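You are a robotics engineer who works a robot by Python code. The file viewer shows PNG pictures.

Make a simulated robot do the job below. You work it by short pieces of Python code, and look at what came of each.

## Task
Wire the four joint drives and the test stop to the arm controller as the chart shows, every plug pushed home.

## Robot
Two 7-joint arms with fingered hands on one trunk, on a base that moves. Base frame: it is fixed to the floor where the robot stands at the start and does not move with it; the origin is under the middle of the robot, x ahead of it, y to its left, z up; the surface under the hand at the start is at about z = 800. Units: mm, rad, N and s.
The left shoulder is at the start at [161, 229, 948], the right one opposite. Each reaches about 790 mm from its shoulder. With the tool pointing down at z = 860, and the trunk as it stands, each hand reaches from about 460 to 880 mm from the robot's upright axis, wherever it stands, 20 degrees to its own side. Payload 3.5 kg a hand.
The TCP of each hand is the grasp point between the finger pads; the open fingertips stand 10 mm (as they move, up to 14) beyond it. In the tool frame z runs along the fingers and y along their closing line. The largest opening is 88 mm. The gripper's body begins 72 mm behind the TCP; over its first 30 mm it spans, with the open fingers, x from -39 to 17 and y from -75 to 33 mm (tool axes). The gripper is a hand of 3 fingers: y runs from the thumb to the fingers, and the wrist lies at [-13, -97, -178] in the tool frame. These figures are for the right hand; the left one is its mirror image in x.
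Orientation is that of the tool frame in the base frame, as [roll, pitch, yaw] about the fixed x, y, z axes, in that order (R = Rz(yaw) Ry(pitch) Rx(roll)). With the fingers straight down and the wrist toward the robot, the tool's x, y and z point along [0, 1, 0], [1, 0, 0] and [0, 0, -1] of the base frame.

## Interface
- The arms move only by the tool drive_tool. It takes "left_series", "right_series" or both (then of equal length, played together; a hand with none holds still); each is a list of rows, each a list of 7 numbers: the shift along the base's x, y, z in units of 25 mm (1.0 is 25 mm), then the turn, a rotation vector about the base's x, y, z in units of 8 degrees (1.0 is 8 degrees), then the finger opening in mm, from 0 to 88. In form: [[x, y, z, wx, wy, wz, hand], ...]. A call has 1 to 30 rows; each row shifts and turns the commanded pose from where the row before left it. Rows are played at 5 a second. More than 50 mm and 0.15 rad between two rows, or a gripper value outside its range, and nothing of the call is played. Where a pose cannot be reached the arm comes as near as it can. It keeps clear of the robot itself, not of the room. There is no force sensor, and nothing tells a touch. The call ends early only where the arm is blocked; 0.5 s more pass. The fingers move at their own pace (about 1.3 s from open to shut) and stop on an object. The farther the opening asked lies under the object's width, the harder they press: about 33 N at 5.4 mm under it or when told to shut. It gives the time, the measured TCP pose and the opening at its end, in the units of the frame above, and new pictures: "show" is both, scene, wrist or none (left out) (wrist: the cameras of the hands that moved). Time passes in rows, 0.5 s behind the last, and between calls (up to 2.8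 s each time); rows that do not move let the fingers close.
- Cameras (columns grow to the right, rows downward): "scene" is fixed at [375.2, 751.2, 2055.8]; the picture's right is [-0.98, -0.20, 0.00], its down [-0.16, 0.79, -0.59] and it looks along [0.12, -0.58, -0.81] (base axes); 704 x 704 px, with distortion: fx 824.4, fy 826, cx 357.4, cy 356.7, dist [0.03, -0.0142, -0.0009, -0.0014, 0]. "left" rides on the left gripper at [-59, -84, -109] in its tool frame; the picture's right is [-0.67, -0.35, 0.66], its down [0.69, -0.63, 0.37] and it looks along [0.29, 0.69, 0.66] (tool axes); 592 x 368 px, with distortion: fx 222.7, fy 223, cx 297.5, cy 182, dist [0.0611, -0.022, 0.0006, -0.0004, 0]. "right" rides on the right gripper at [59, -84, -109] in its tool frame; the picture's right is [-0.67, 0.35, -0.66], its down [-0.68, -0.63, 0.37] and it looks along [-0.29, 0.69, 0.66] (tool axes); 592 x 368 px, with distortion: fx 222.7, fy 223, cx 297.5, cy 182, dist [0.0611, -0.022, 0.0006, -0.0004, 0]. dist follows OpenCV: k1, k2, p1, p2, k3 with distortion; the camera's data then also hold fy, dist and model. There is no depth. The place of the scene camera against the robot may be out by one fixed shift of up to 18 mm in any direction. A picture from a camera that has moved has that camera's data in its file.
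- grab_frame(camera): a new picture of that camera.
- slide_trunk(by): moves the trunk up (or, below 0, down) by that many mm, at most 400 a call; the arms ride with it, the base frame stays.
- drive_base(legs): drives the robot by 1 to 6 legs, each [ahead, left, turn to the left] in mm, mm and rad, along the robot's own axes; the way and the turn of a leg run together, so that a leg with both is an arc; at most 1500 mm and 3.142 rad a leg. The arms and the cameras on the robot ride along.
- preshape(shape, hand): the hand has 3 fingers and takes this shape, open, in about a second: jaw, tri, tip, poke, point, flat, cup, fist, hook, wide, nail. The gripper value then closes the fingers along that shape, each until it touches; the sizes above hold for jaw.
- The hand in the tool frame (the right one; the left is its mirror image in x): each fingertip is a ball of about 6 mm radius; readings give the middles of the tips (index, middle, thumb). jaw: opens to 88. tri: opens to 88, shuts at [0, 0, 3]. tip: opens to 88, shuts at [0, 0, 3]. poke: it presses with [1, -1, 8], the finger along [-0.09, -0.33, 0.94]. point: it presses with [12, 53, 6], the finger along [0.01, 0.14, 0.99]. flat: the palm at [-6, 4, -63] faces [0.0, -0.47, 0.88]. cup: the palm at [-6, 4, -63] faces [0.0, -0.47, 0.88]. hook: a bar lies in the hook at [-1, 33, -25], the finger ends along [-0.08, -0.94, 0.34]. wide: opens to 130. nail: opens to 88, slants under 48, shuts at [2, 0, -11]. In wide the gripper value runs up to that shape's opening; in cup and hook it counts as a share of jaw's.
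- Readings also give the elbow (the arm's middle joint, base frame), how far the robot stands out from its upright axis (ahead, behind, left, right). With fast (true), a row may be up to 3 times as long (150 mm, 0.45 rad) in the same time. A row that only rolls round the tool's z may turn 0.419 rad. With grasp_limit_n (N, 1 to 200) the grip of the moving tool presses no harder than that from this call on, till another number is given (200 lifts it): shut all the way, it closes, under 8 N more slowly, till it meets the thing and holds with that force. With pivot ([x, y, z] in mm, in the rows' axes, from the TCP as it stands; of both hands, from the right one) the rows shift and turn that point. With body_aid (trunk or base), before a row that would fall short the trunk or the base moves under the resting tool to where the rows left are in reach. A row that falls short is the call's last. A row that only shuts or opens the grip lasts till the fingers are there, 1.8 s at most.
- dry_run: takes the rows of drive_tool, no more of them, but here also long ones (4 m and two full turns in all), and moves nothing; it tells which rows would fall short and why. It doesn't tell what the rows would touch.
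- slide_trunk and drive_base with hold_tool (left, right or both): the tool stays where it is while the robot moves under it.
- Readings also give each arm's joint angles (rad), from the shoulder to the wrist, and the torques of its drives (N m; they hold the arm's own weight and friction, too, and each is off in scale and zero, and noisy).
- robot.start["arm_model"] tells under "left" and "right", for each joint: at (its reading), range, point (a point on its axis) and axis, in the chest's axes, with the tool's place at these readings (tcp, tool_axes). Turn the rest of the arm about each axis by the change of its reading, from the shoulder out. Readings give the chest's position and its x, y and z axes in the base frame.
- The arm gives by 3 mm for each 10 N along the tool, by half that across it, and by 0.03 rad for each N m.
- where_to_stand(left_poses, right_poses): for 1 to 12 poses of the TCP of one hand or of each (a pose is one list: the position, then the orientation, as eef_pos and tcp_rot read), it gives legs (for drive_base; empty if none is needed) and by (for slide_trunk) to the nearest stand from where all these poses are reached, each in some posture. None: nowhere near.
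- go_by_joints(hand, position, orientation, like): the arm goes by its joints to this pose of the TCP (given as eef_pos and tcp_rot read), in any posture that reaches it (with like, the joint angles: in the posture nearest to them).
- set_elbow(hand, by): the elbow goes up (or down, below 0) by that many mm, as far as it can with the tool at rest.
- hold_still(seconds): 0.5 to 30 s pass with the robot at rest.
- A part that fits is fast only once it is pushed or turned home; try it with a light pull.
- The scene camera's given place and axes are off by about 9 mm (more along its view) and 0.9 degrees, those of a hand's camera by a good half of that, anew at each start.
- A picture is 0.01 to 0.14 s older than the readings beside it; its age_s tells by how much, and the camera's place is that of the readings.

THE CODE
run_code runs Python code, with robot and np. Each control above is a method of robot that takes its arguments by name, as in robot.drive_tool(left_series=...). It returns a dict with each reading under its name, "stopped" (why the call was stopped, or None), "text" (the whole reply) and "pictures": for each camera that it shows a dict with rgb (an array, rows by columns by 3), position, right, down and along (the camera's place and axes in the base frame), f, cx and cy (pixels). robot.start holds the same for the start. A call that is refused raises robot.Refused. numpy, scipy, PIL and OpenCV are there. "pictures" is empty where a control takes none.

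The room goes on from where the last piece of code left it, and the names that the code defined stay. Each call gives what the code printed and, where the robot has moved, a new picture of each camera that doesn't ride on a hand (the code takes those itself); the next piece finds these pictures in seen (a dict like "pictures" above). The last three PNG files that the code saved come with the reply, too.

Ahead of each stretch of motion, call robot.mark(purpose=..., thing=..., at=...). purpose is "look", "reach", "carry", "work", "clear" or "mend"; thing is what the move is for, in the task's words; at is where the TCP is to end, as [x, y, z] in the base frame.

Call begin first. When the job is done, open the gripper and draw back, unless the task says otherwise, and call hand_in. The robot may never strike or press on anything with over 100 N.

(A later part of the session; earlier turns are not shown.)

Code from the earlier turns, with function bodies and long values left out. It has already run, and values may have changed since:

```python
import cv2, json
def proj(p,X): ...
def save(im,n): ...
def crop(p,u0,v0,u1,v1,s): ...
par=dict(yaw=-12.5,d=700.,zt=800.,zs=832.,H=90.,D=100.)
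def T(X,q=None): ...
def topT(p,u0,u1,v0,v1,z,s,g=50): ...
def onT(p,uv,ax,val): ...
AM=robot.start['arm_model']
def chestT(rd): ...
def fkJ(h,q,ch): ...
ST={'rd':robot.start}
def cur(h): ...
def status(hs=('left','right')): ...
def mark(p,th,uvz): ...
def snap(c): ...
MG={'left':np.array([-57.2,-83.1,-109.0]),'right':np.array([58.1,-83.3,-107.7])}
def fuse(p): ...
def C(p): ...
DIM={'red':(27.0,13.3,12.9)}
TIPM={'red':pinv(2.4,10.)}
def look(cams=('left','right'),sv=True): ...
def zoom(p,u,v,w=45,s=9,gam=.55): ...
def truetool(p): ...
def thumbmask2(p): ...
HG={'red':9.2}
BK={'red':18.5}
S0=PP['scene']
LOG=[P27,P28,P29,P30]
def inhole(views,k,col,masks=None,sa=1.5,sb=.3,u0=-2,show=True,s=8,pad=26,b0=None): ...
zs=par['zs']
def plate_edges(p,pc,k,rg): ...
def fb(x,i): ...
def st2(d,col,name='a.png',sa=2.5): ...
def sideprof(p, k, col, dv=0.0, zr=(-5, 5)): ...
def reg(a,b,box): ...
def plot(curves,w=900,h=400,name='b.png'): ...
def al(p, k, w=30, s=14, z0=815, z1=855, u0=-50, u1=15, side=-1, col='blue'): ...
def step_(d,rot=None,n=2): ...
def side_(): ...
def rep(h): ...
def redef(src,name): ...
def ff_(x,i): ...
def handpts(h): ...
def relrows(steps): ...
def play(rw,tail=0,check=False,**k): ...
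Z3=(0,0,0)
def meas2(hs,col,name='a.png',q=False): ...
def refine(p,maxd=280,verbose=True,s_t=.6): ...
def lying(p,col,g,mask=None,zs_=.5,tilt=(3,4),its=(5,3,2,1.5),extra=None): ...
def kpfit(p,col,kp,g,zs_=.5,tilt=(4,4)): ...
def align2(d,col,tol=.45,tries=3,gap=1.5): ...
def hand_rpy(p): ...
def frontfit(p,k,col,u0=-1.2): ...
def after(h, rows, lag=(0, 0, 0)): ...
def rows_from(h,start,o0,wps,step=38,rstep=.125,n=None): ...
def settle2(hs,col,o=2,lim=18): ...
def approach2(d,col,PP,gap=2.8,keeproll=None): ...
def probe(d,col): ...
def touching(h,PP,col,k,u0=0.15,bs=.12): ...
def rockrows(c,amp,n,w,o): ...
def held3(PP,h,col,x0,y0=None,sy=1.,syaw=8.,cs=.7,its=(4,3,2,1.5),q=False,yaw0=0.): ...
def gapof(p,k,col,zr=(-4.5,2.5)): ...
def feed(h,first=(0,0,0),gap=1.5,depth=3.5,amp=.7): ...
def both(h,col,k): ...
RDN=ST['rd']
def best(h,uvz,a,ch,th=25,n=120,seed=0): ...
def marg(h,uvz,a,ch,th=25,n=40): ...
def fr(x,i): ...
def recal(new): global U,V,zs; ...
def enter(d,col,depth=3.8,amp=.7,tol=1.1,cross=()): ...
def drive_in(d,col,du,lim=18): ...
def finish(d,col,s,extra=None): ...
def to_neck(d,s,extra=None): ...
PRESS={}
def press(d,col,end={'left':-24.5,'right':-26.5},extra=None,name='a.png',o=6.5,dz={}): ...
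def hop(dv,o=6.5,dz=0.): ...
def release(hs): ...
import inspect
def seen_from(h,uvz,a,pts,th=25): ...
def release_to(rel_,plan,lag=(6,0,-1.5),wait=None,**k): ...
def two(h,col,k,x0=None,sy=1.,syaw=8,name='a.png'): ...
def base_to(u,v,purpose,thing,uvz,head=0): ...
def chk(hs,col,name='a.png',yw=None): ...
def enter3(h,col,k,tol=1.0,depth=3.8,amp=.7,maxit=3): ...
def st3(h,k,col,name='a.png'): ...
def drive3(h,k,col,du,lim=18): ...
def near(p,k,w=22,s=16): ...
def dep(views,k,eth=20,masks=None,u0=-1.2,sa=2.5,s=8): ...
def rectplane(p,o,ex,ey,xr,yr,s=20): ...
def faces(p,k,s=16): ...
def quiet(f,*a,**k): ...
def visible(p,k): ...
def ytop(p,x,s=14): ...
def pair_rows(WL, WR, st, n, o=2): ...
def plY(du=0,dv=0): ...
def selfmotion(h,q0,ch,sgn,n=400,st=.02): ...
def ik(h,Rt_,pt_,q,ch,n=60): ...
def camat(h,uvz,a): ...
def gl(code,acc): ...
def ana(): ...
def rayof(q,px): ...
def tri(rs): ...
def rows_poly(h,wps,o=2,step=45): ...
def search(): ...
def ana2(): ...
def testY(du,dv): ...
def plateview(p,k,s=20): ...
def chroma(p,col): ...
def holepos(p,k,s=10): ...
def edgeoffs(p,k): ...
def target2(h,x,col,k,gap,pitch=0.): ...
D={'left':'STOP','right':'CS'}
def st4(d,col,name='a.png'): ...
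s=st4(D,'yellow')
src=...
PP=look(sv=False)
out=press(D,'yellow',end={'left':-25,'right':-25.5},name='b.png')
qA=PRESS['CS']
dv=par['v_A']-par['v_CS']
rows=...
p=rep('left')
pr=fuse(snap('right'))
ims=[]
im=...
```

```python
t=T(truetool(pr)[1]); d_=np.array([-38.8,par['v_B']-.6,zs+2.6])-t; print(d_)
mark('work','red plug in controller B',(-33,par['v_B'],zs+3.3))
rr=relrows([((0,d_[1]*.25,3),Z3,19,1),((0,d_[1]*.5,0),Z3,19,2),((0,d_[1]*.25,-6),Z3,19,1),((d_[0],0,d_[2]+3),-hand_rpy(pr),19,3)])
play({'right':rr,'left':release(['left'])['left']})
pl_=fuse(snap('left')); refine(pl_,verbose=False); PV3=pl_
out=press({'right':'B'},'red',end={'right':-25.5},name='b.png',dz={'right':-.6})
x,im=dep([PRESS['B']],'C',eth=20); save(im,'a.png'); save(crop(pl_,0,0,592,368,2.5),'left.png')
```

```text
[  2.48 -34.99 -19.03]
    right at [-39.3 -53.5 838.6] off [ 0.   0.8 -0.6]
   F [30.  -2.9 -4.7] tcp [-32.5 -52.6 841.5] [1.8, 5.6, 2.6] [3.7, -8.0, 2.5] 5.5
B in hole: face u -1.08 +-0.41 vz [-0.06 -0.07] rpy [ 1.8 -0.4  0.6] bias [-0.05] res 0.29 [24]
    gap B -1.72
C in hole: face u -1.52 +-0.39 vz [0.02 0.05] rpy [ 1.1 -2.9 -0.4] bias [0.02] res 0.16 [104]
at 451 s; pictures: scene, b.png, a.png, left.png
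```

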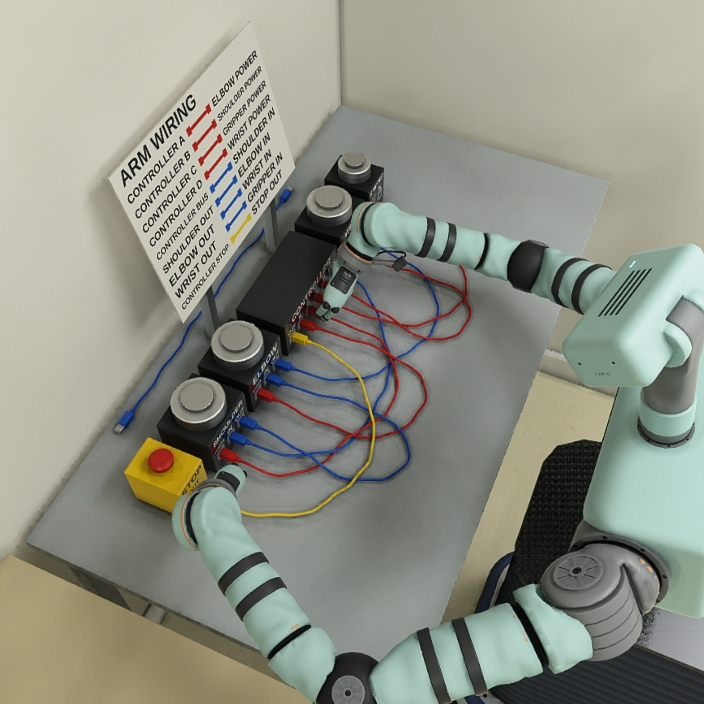

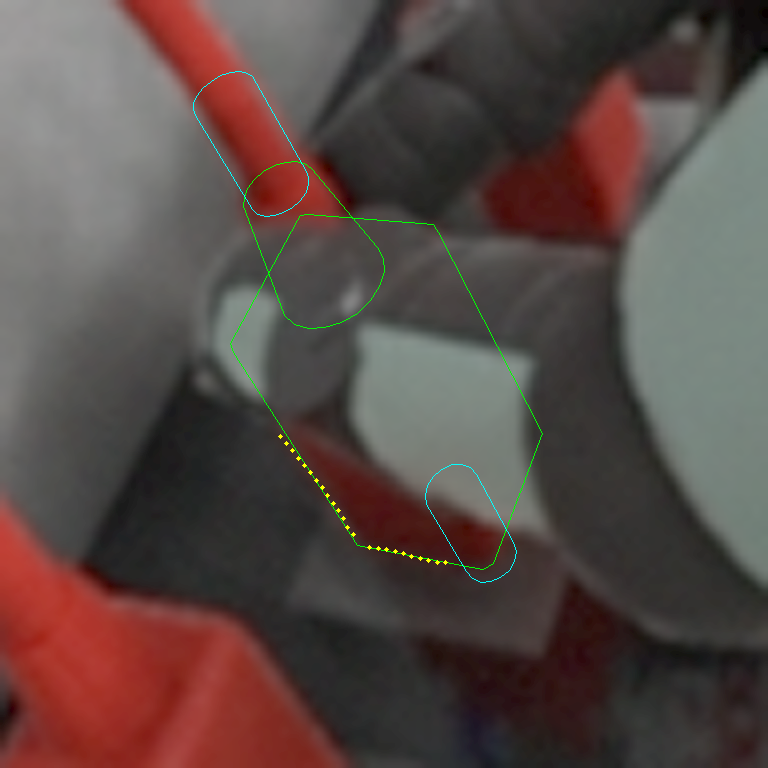

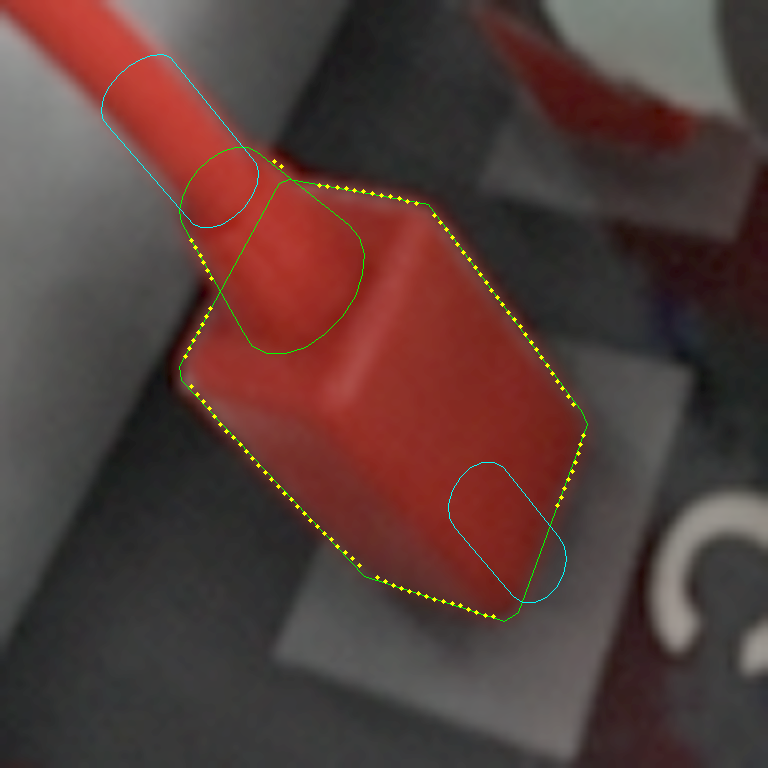

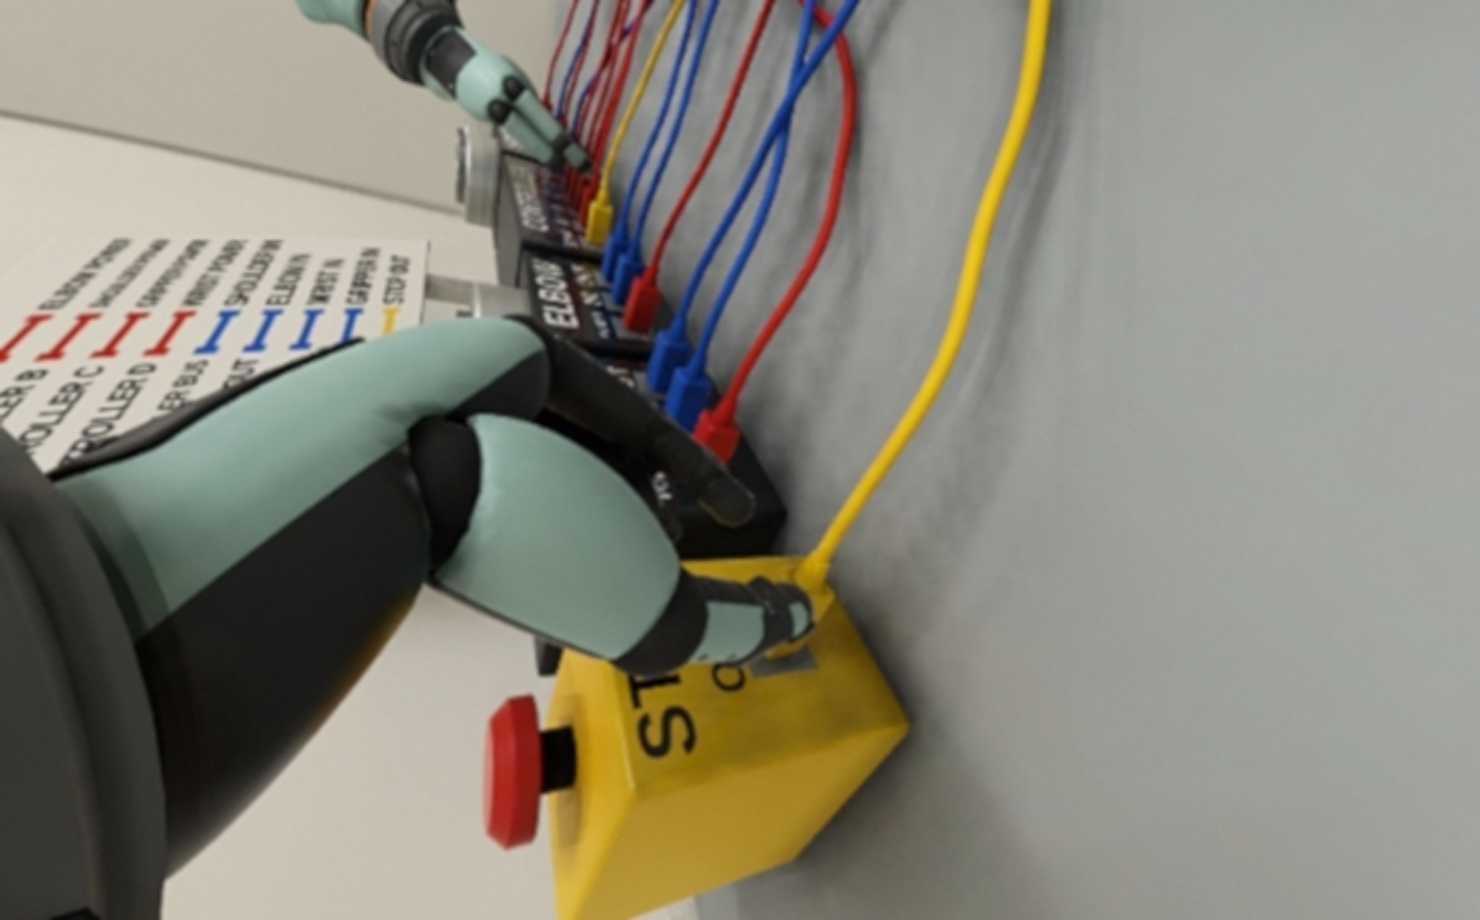

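```python
import inspect
status()
print(ST['rd']['text'])
ps=snap('scene'); save(crop(ps,0,0,704,704,2),'scene.png')
d=look()
```

```text
left T [-46.  361.4 864.5] open 22.1 elbow [-373.  572. 1004.] q [ 1.23  1.02 -0.77  1.35  2.09 -1.23 -0.97]
right T [-31.3 -51.7 841.2] open 5.5 elbow [-357. -233.  935.] q [ 1.09  0.73 -0.36  1.27  1.82 -1.53 -0.87]
clock: 451.0
left_eef_pos: [702.2, 202.7, 864.5]
left_tcp_rot: [3.135, -0.439, -0.238]
left_gripper_width: 22.1
left_shape: tip
left_fingertips: [[0.3, 16.9, 3.3], [6.9, -2.9, -40.3], [0.0, -18.0, 3.4]]
left_joint angles: [1.232, 1.016, -0.77, 1.351, 2.091, -1.234, -0.967]
left_joint torques: [13.64, 6.0, 4.99, 1.59, 0.16, 0.19, 0.02]
left_elbow: [434.0, 484.0, 1004.2]
right_eef_pos: [619.9, -202.3, 841.2]
right_tcp_rot: [-3.141, 0.433, 2.912]
right_gripper_width: 5.5
right_shape: tip
right_fingertips: [[1.8, 5.6, 2.6], [-6.9, -3.2, -44.5], [3.7, -8.0, 2.5]]
right_joint angles: [1.094, 0.728, -0.363, 1.271, 1.82, -1.532, -0.873]
right_joint torques: [22.49, 11.26, 8.44, 0.26, -3.37, 2.23, -0.58]
right_elbow: [260.5, -302.2, 935.0]
right joints allow a turn about the tool's z of: [3.84, -3.316]
trunk travel left (down, up): [-148.0, 307.0]
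robot x, y, heading: [16.2, 138.6, -0.232]
stands out: [675.0, 257.0, 502.0, 453.0]
chest position: [58.4, 132.2, 1063.8]
chest axes: [[0.944, -0.2212, -0.2448], [0.228, 0.9737, -0.0006], [0.2384, -0.0552, 0.9696]]
at 451 s; pictures: scene.png, left.png, right.png
```

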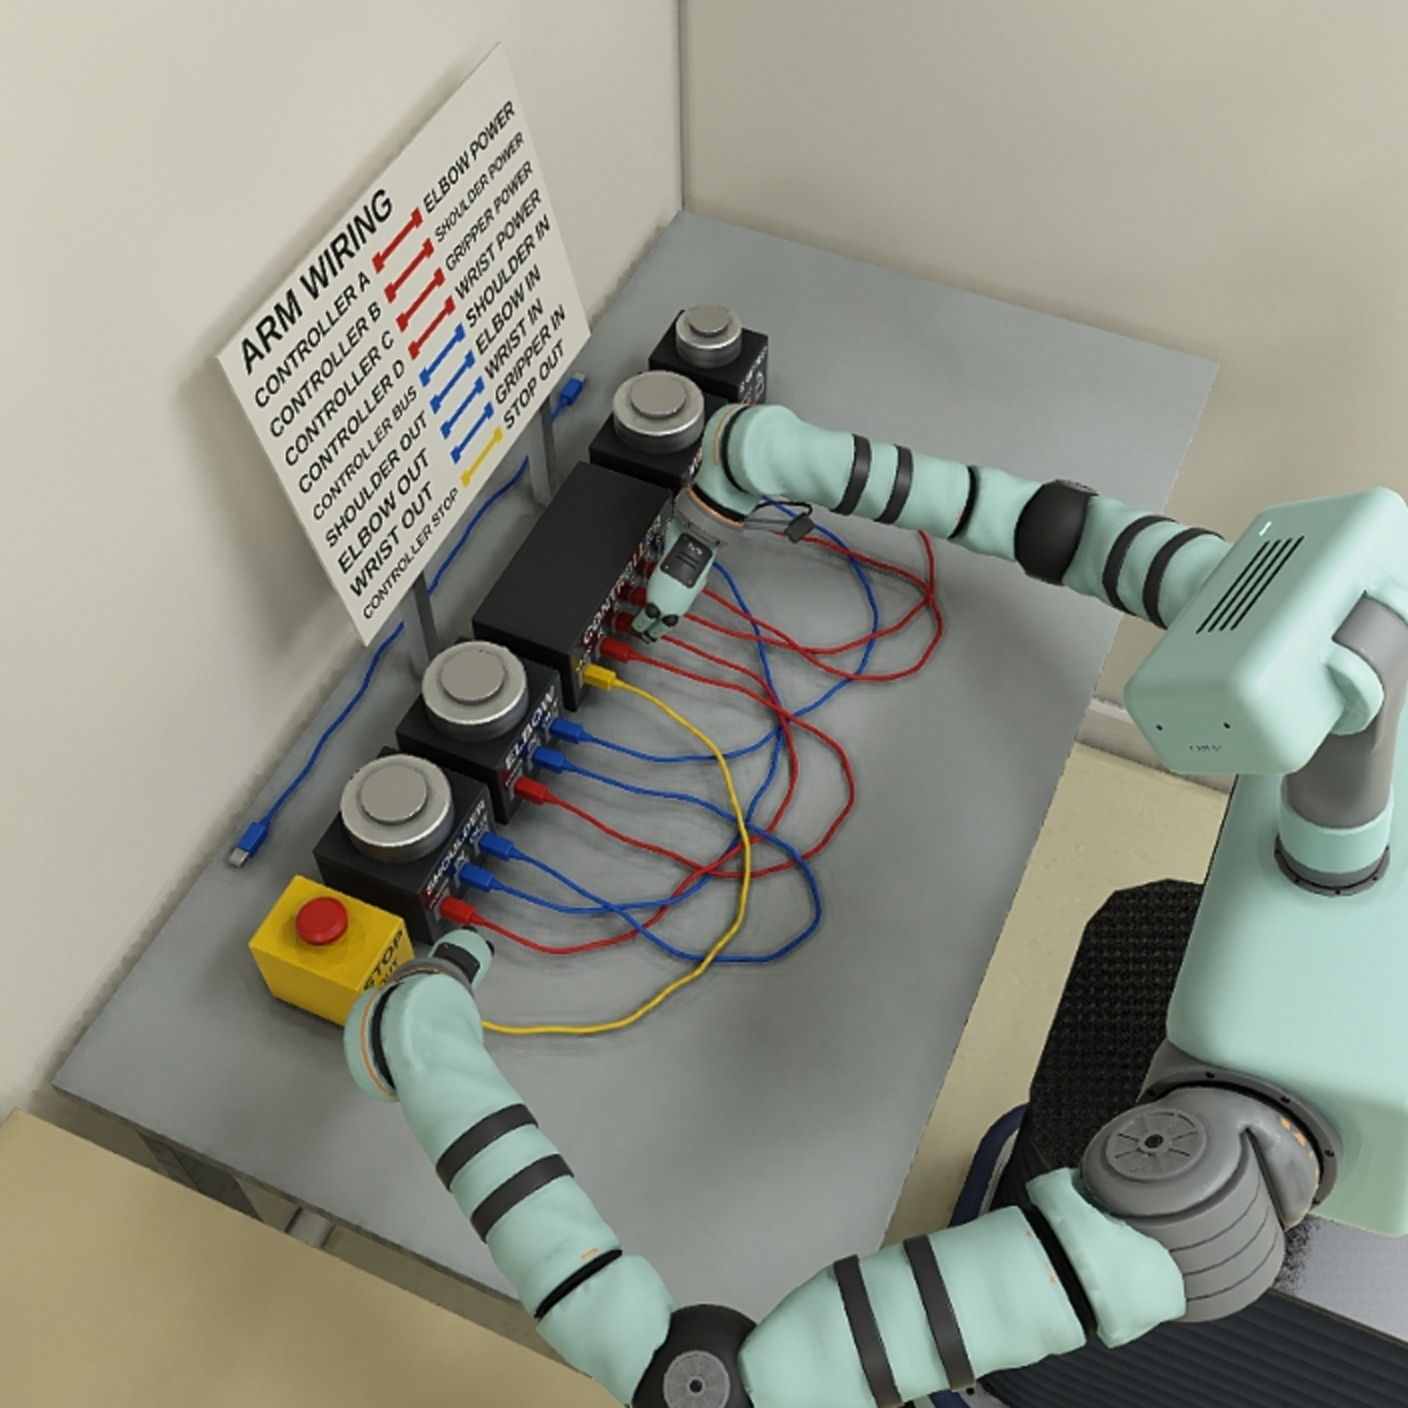

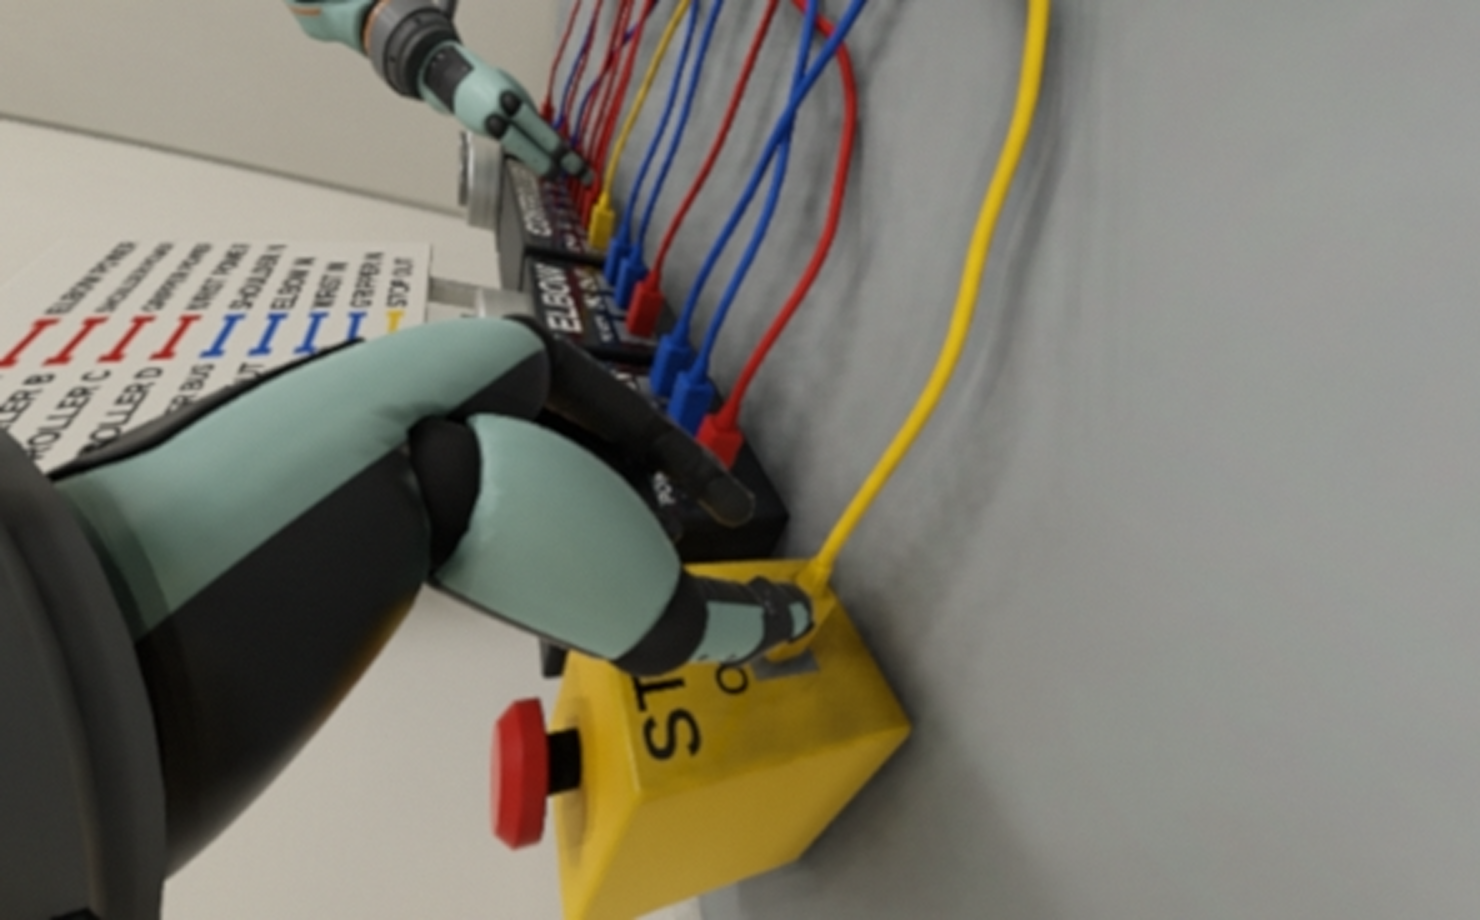

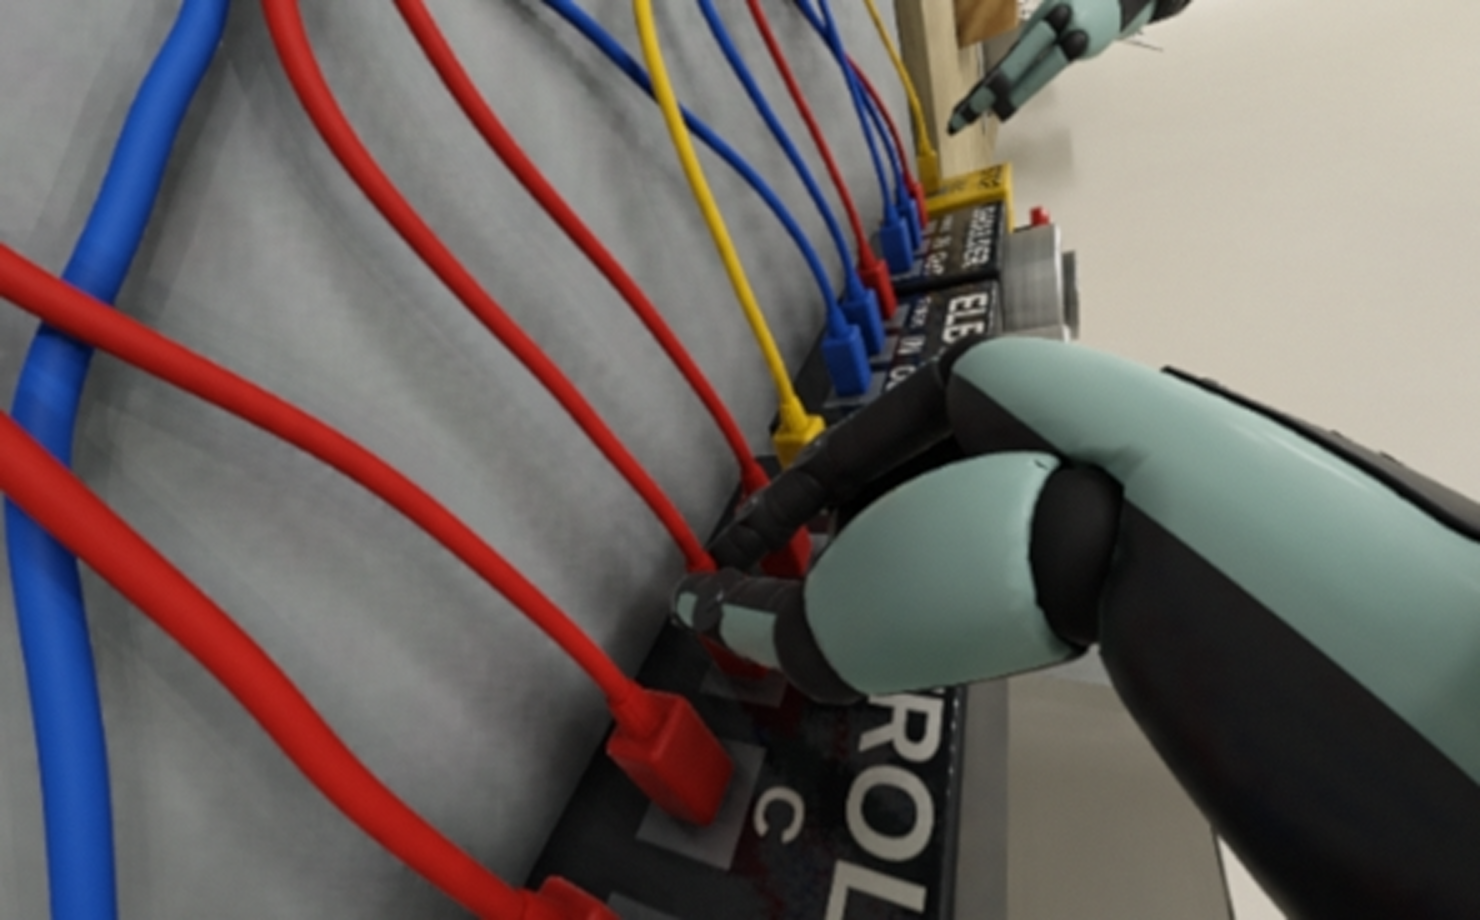

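```python
pf=fuse(snap('scene')); pc=C(pf)
print(T(pc['position']))
a=topT(pc,60,260,-680,-150,800,2.6); b=topT(pc,60,260,50,560,800,2.7)
save(a,'a.png'); save(b,'b.png')
save(crop(pf,230,90,420,260,7),'c.png')
print(DIM,HG,BK,TIPM)
```

```text
[-482.73  806.4  2033.3 ]
{'red': (27.25, 13.45, 13.3, 10.4, 4.35, 2.85), 'blue': (27.1, 13.3, 13.0, 10.3, 4.25, 2.8), 'yellow': (27.25, 13.45, 13.3, 10.4, 4.35, 2.85)} {'red': 11.9, 'blue': 11.7, 'yellow': 11.7} {'red': 18.5, 'blue': 18.5, 'yellow': 18.5} {'red': array([[ 0.  ,  2.4 ,  0.  ],
       [ 0.  ,  2.22,  0.92],
       [ 0.  ,  1.7 ,  1.7 ],
       [ 0.  ,  0.92,  2.22],
       [ 0.  ,  0.  ,  2.4 ],
       [ 0.  , -0.92,  2.22],
       [ 0.  , -1.7 ,  1.7 ],
       [ 0.  , -2.22,  0.92],
       [ 0.  , -2.4 ,  0.  ],
       [ 0.  , -2.22, -0.92],
       [ 0.  , -1.7 , -1.7 ],
       [ 0.  , -0.92, -2.22],
       [ 0.  , -0.  , -2.4 ],
       [ 0.  ,  0.92, -2.22],
       [ 0.  ,  1.7 , -1.7 ],
       [ 0.  ,  2.22, -0.92],
       [10.  ,  2.4 ,  0.  ],
       [10.  ,  2.22,  0.92],
       [10.  ,  1.7 ,  1.7 ],
       [10.  ,  0.92,  2.22],
       [10.  ,  0.  ,  2.4 ],
       [10.  , -0.92,  2.22],
       [10.  , -1.7 ,  1.7 ],
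       [10.  , -2.22,  0.92],
       [10.  , -2.4 ,  0.  ],
       [10.  , -2.22, -0.92],
       [10.  , -1.7 , -1.7 ],
       [10.  , -0.92, -2.22],
       [10.  , -0.  , -2.4 ],
       [10.  ,  0.92, -2.22],
       [10.  ,  1.7 , -1.7 ],
       [10.  ,  2.22, -0.92]]), 'blue': array([[ 0. , -6. , -3.5],
       [ 0. , -6. ,  3.5],
       [ 0. ,  6. , -3.5],
       [ 0. ,  6. ,  3.5],
       [12. , -6. , -3.5],
       [12. , -6. ,  3.5],
       [12. ,  6. , -3.5],
       [12. ,  6. ,  3.5]]), 'yellow': array([[ 0.  ,  1.75,  0.  ],
       [ 0.  ,  1.62,  0.67],
       [ 0.  ,  1.24,  1.24],
       [ 0.  ,  0.67,  1.62],
       [ 0.  ,  0.  ,  1.75],
       [ 0.  , -0.67,  1.62],
       [ 0.  , -1.24,  1.24],
       [ 0.  , -1.62,  0.67],
       [ 0.  , -1.75,  0.  ],
       [ 0.  , -1.62, -0.67],
       [ 0.  , -1.24, -1.24],
       [ 0.  , -0.67, -1.62],
       [ 0.  , -0.  , -1.75],
       [ 0.  ,  0.67, -1.62],
       [ 0.  ,  1.24, -1.24],
       [ 0.  ,  1.62, -0.67],
       [14.  ,  1.75,  0.  ],
       [14.  ,  1.62,  0.67],
       [14.  ,  1.24,  1.24],
       [14.  ,  0.67,  1.62],
       [14.  ,  0.  ,  1.75],
       [14.  , -0.67,  1.62],
       [14.  , -1.24,  1.24],
       [14.  , -1.62,  0.67],
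       [14.  , -1.75,  0.  ],
       [14.  , -1.62, -0.67],
       [14.  , -1.24, -1.24],
       [14.  , -0.67, -1.62],
       [14.  , -0.  , -1.75],
       [14.  ,  0.67, -1.62],
       [14.  ,  1.24, -1.24],
       [14.  ,  1.62, -0.67]])}
at 451 s; pictures: a.png, b.png, c.png
```

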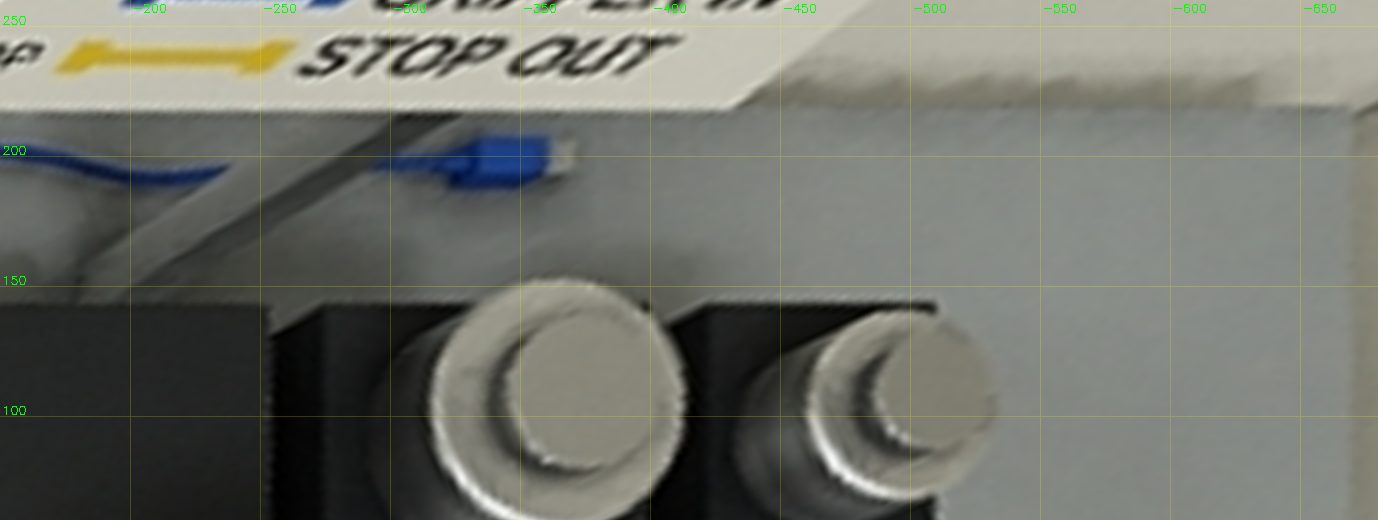

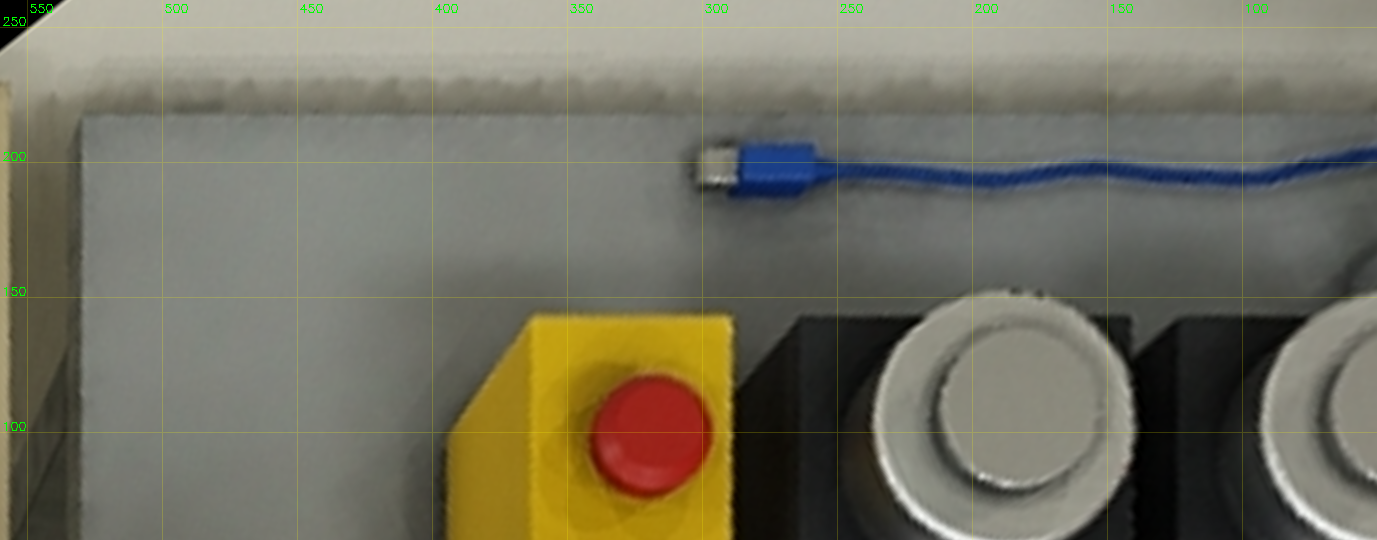

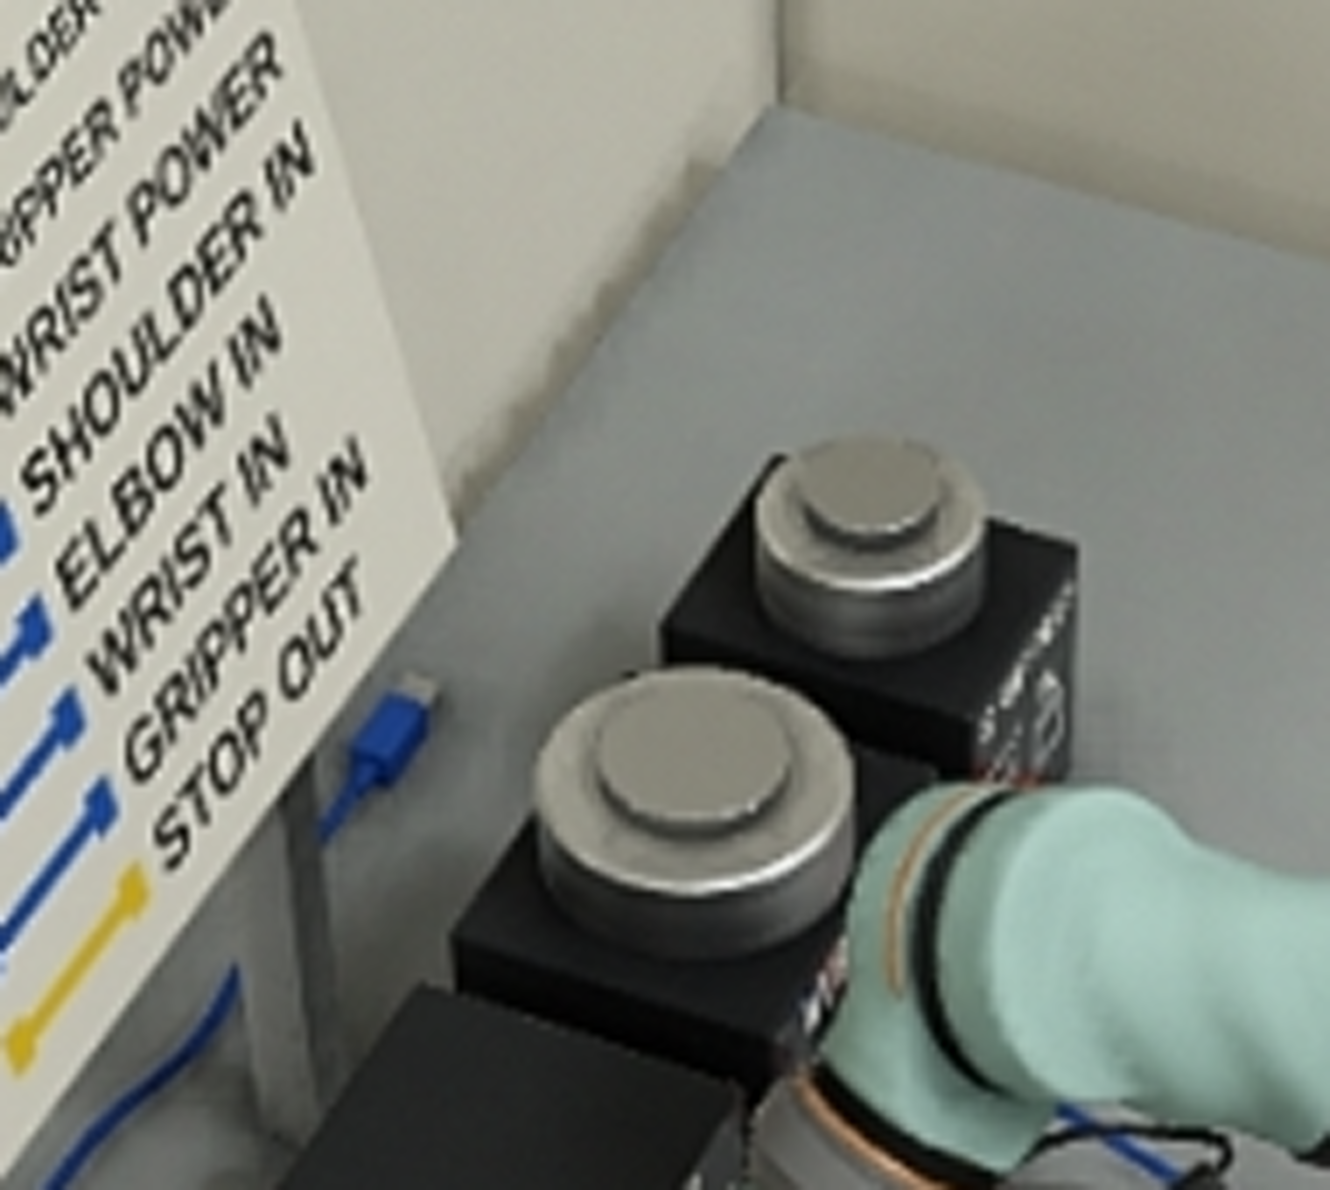

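```python
save(np.hstack([zoom(pf,341,75,45,8),zoom(pf,580,365,45,8)]),'a.png')
save(np.hstack([zoom(pf,45,545,45,8),zoom(pf,255,45,45,8)]),'b.png')
g=pf['rgb'].astype(float).mean(2)
for r in (5,25,45,65,85,100):
    c=335+np.argmin(g[r,335:350]); w=g[r,c-2:c+3].max()-g[r,c-2:c+3]; cc=(w*np.arange(c-2,c+3)).sum()/w.sum()
    print(r,round(cc,2),[onT(pc,np.array([cc,r]),1,vv).round(0) for vv in (-680,-700,-720,-750)])
```

```text
5 339.63 [array([ 218., -680., 1045.]), array([ 227., -700., 1031.]), array([ 237., -720., 1018.]), array([ 251., -750.,  998.])]
25 340.29 [array([ 217., -680.,  999.]), array([ 227., -700.,  985.]), array([ 236., -720.,  971.]), array([ 250., -750.,  950.])]
45 340.51 [array([ 218., -680.,  950.]), array([ 227., -700.,  936.]), array([ 237., -720.,  921.]), array([ 251., -750.,  899.])]
65 340.67 [array([ 218., -680.,  899.]), array([ 228., -700.,  884.]), array([ 237., -720.,  869.]), array([ 251., -750.,  846.])]
85 341.47 [array([ 217., -680.,  847.]), array([ 227., -700.,  831.]), array([ 236., -720.,  815.]), array([ 250., -750.,  791.])]
100 341.69 [array([ 218., -680.,  806.]), array([ 227., -700.,  789.]), array([ 236., -720.,  773.]), array([ 251., -750.,  748.])]
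at 451 s; pictures: a.png, b.png
```

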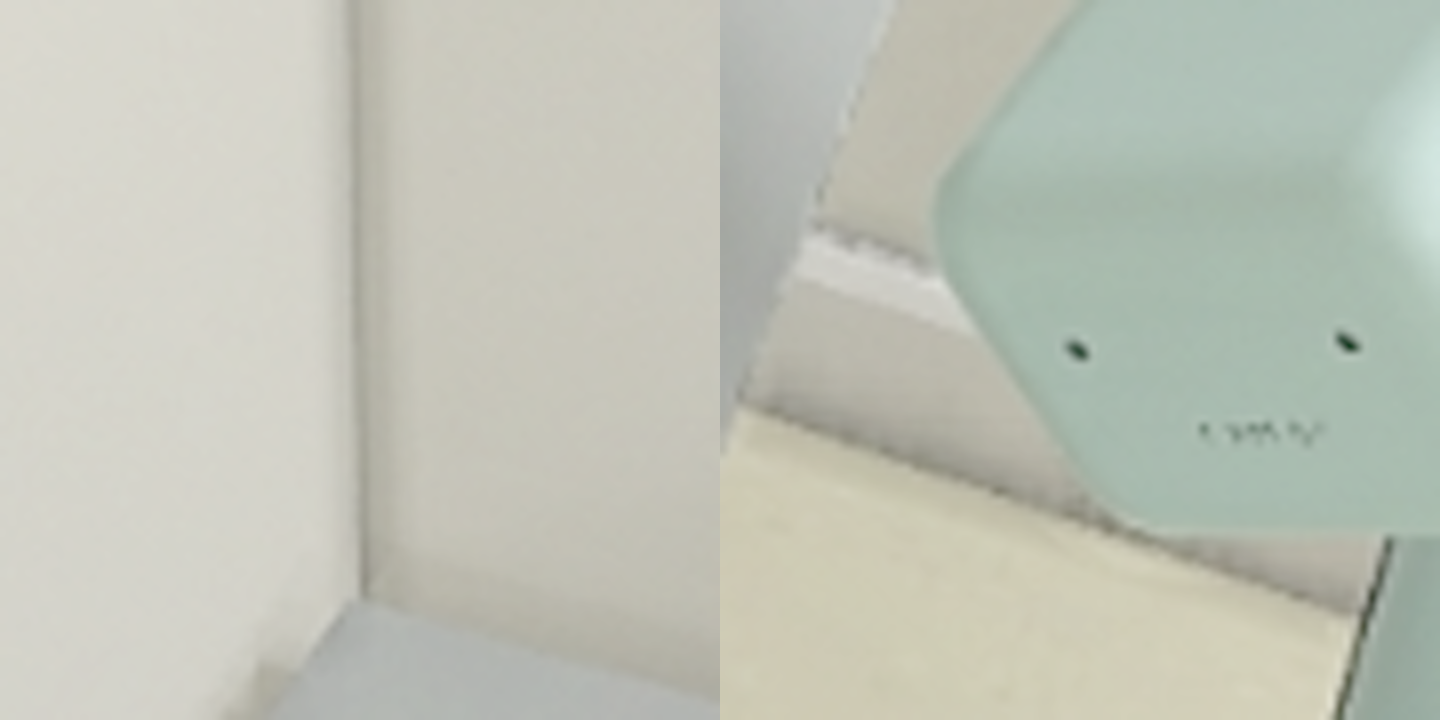

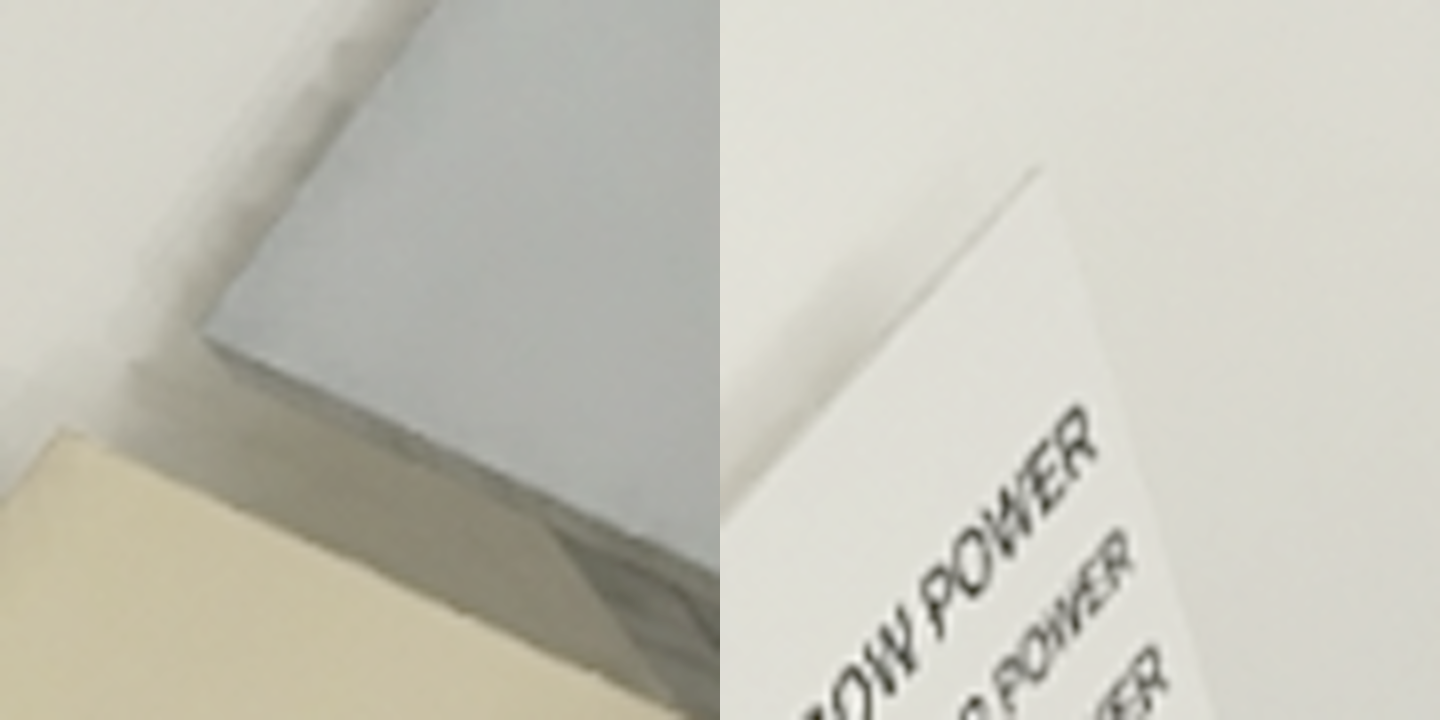

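```python
def zp(c,px,w=45,s=8,off=0): return np.array([c[0]-w+(px[0]-off+.5)/s-.5,c[1]-w+(px[1]+.5)/s-.5])
for px in ((742,405),(1110,532),(1350,618)): 
    X=onT(pc,zp((580,365),px,off=720),2,0); print('floor',X.round(1))
vv=X[1]
X=onT(pc,zp((580,365),(800,277),off=720),1,vv); print('skirting front top',X.round(1))
print('skirting back top',onT(pc,zp((580,365),(818,234),off=720),2,X[2]).round(1))
print('table corner R',onT(pc,zp((341,75),(358,600)),2,800).round(1),'L',onT(pc,zp((45,545),(203,333)),2,800).round(1))
print('2nd table corner',[onT(pc,zp((45,545),(65,432)),2,z).round(1) for z in (800,780,760,740)])
```

```text
floor [-397.9 -717.8    0. ]
floor [-539.1 -717.3   -0. ]
floor [-629.2 -715.7    0. ]
skirting front top [-404.5 -715.7   87.6]
skirting back top [-405.  -737.2   87.6]
table corner R [ 216.6 -669.8  800. ] L [216.4 529.5 800. ]
2nd table corner [array([228.1, 557.1, 800. ]), array([239.6, 553.1, 780. ]), array([251.1, 549. , 760. ]), array([262.7, 545. , 740. ])]
at 451 s; pictures: none, as the robot has not moved
```

```python
m=AM['right']; print(np.array(m['point']).round(1)); print(np.array(m['range']).round(2)); print(m['tcp'])
for nm,rd in (('start',robot.start),('RDN',RDN),('now',ST['rd'])):
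    ch=chestT(rd); R,p,pts,J=fkJ('right',rd['right_joint angles'],ch); x,y,a=rd['robot x, y, heading']
    print(nm,'base',T([x,y,0]).round(0),'chest',T(ch[1]).round(0),'axis x',ch[0][:,0].round(3),'trunk',rd['trunk travel left (down, up)'],'stands out',rd['stands out']); print(T(pts).round(0))
print(np.linalg.norm(np.diff(pts,axis=0),axis=1))
print(len(LOG),[list(l.keys()) for l in LOG[-5:]])
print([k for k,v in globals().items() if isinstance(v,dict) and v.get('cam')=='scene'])
```

```text
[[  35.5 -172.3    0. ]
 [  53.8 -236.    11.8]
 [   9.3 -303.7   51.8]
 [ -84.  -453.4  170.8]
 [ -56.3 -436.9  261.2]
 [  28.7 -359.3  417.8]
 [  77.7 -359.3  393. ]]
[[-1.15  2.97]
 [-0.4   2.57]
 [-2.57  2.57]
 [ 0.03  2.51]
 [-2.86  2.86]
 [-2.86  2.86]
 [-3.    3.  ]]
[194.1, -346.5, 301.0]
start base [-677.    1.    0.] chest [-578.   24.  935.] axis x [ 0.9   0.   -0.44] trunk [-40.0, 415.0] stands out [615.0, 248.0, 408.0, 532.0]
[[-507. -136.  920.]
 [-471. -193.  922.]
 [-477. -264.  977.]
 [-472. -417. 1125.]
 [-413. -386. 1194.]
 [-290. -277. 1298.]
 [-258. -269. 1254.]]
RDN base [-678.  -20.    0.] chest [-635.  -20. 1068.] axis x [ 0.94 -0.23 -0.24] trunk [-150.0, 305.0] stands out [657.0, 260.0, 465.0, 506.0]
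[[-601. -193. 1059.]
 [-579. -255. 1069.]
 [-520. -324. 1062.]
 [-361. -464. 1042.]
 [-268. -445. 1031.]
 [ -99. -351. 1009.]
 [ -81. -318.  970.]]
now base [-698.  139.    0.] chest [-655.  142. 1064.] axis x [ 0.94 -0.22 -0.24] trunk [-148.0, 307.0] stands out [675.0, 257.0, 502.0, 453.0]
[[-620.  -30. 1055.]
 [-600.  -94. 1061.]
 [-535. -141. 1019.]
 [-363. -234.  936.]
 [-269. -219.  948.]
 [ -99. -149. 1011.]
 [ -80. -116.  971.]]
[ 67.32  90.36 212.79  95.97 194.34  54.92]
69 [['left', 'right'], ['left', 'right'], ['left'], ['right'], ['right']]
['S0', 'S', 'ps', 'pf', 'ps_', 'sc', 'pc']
at 451 s; pictures: none, as the robot has not moved
```

```python
rd=ST['rd']; ch=chestT(rd); h='right'
R,p,pts,J=fkJ(h,rd[h+'_joint angles'],ch); axs=J[3:].T/200
print('tool frame pts',((pts-p)@R).round(1)); print('axes',(axs@R).round(3)); print('fk err',(p-cur(h)[1]).round(1))
def circ(pc_,im,X,r,s,o,cl):
    uv=proj(pc_,X); d=(X-pc_['position'])@pc_['along']; rr=r*pc_['f']/d
    cv2.circle(im,tuple(np.round((uv-o+.5)*s).astype(int)),int(rr*s),cl,1)
o=np.array([290,170]); s=4.5; im=crop(pf,290,170,600,340,s).copy()
for i in (3,4,5,6): circ(pc,im,pts[i],2,s,o,(255,0,0)); circ(pc,im,pts[i],40,s,o,(255,255,0))
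for t in (20,40,60,80,100,120): circ(pc,im,pts[6]+axs[6]*t*np.sign((p-pts[6])@axs[6]),30,s,o,(255,0,255))
circ(pc,im,p+R@MG['right'],12,s,o,(0,255,255)); circ(pc,im,p,2,s,o,(0,255,255))
save(im,'a.png')
h='left'; R,p,pts,J=fkJ(h,rd[h+'_joint angles'],ch); axs=J[3:].T/200
o=np.array([130,440]); s=4; im=crop(pf,130,440,430,704,s).copy()
for i in (3,4,5,6): circ(pc,im,pts[i],2,s,o,(255,0,0)); circ(pc,im,pts[i],40,s,o,(255,255,0))
circ(pc,im,p+R@MG['left'],12,s,o,(0,255,255))
save(im,'b.png')
save(crop(S0,0,0,704,704,2) if 'rgb' in S0 else im,'c.png')
```

```text
tool frame pts [[ 439.9   25.2 -438.8]
 [ 419.7  -38.9 -435.7]
 [ 378.6  -86.  -370.4]
 [ 258.7 -180.2 -222. ]
 [ 168.1 -166.3 -193.5]
 [ -12.8  -96.9 -177.8]
 [ -12.7  -63.8 -133.9]]
axes [[-0.19 -0.95 -0.23]
 [ 0.89 -0.26  0.37]
 [-0.46 -0.52  0.72]
 [-0.31 -0.67 -0.68]
 [-0.93  0.36  0.08]
 [-0.56 -0.23  0.8 ]
 [-0.    0.6   0.8 ]]
fk err [-4.   0.9  3.3]
at 451 s; pictures: a.png, b.png, c.png
```

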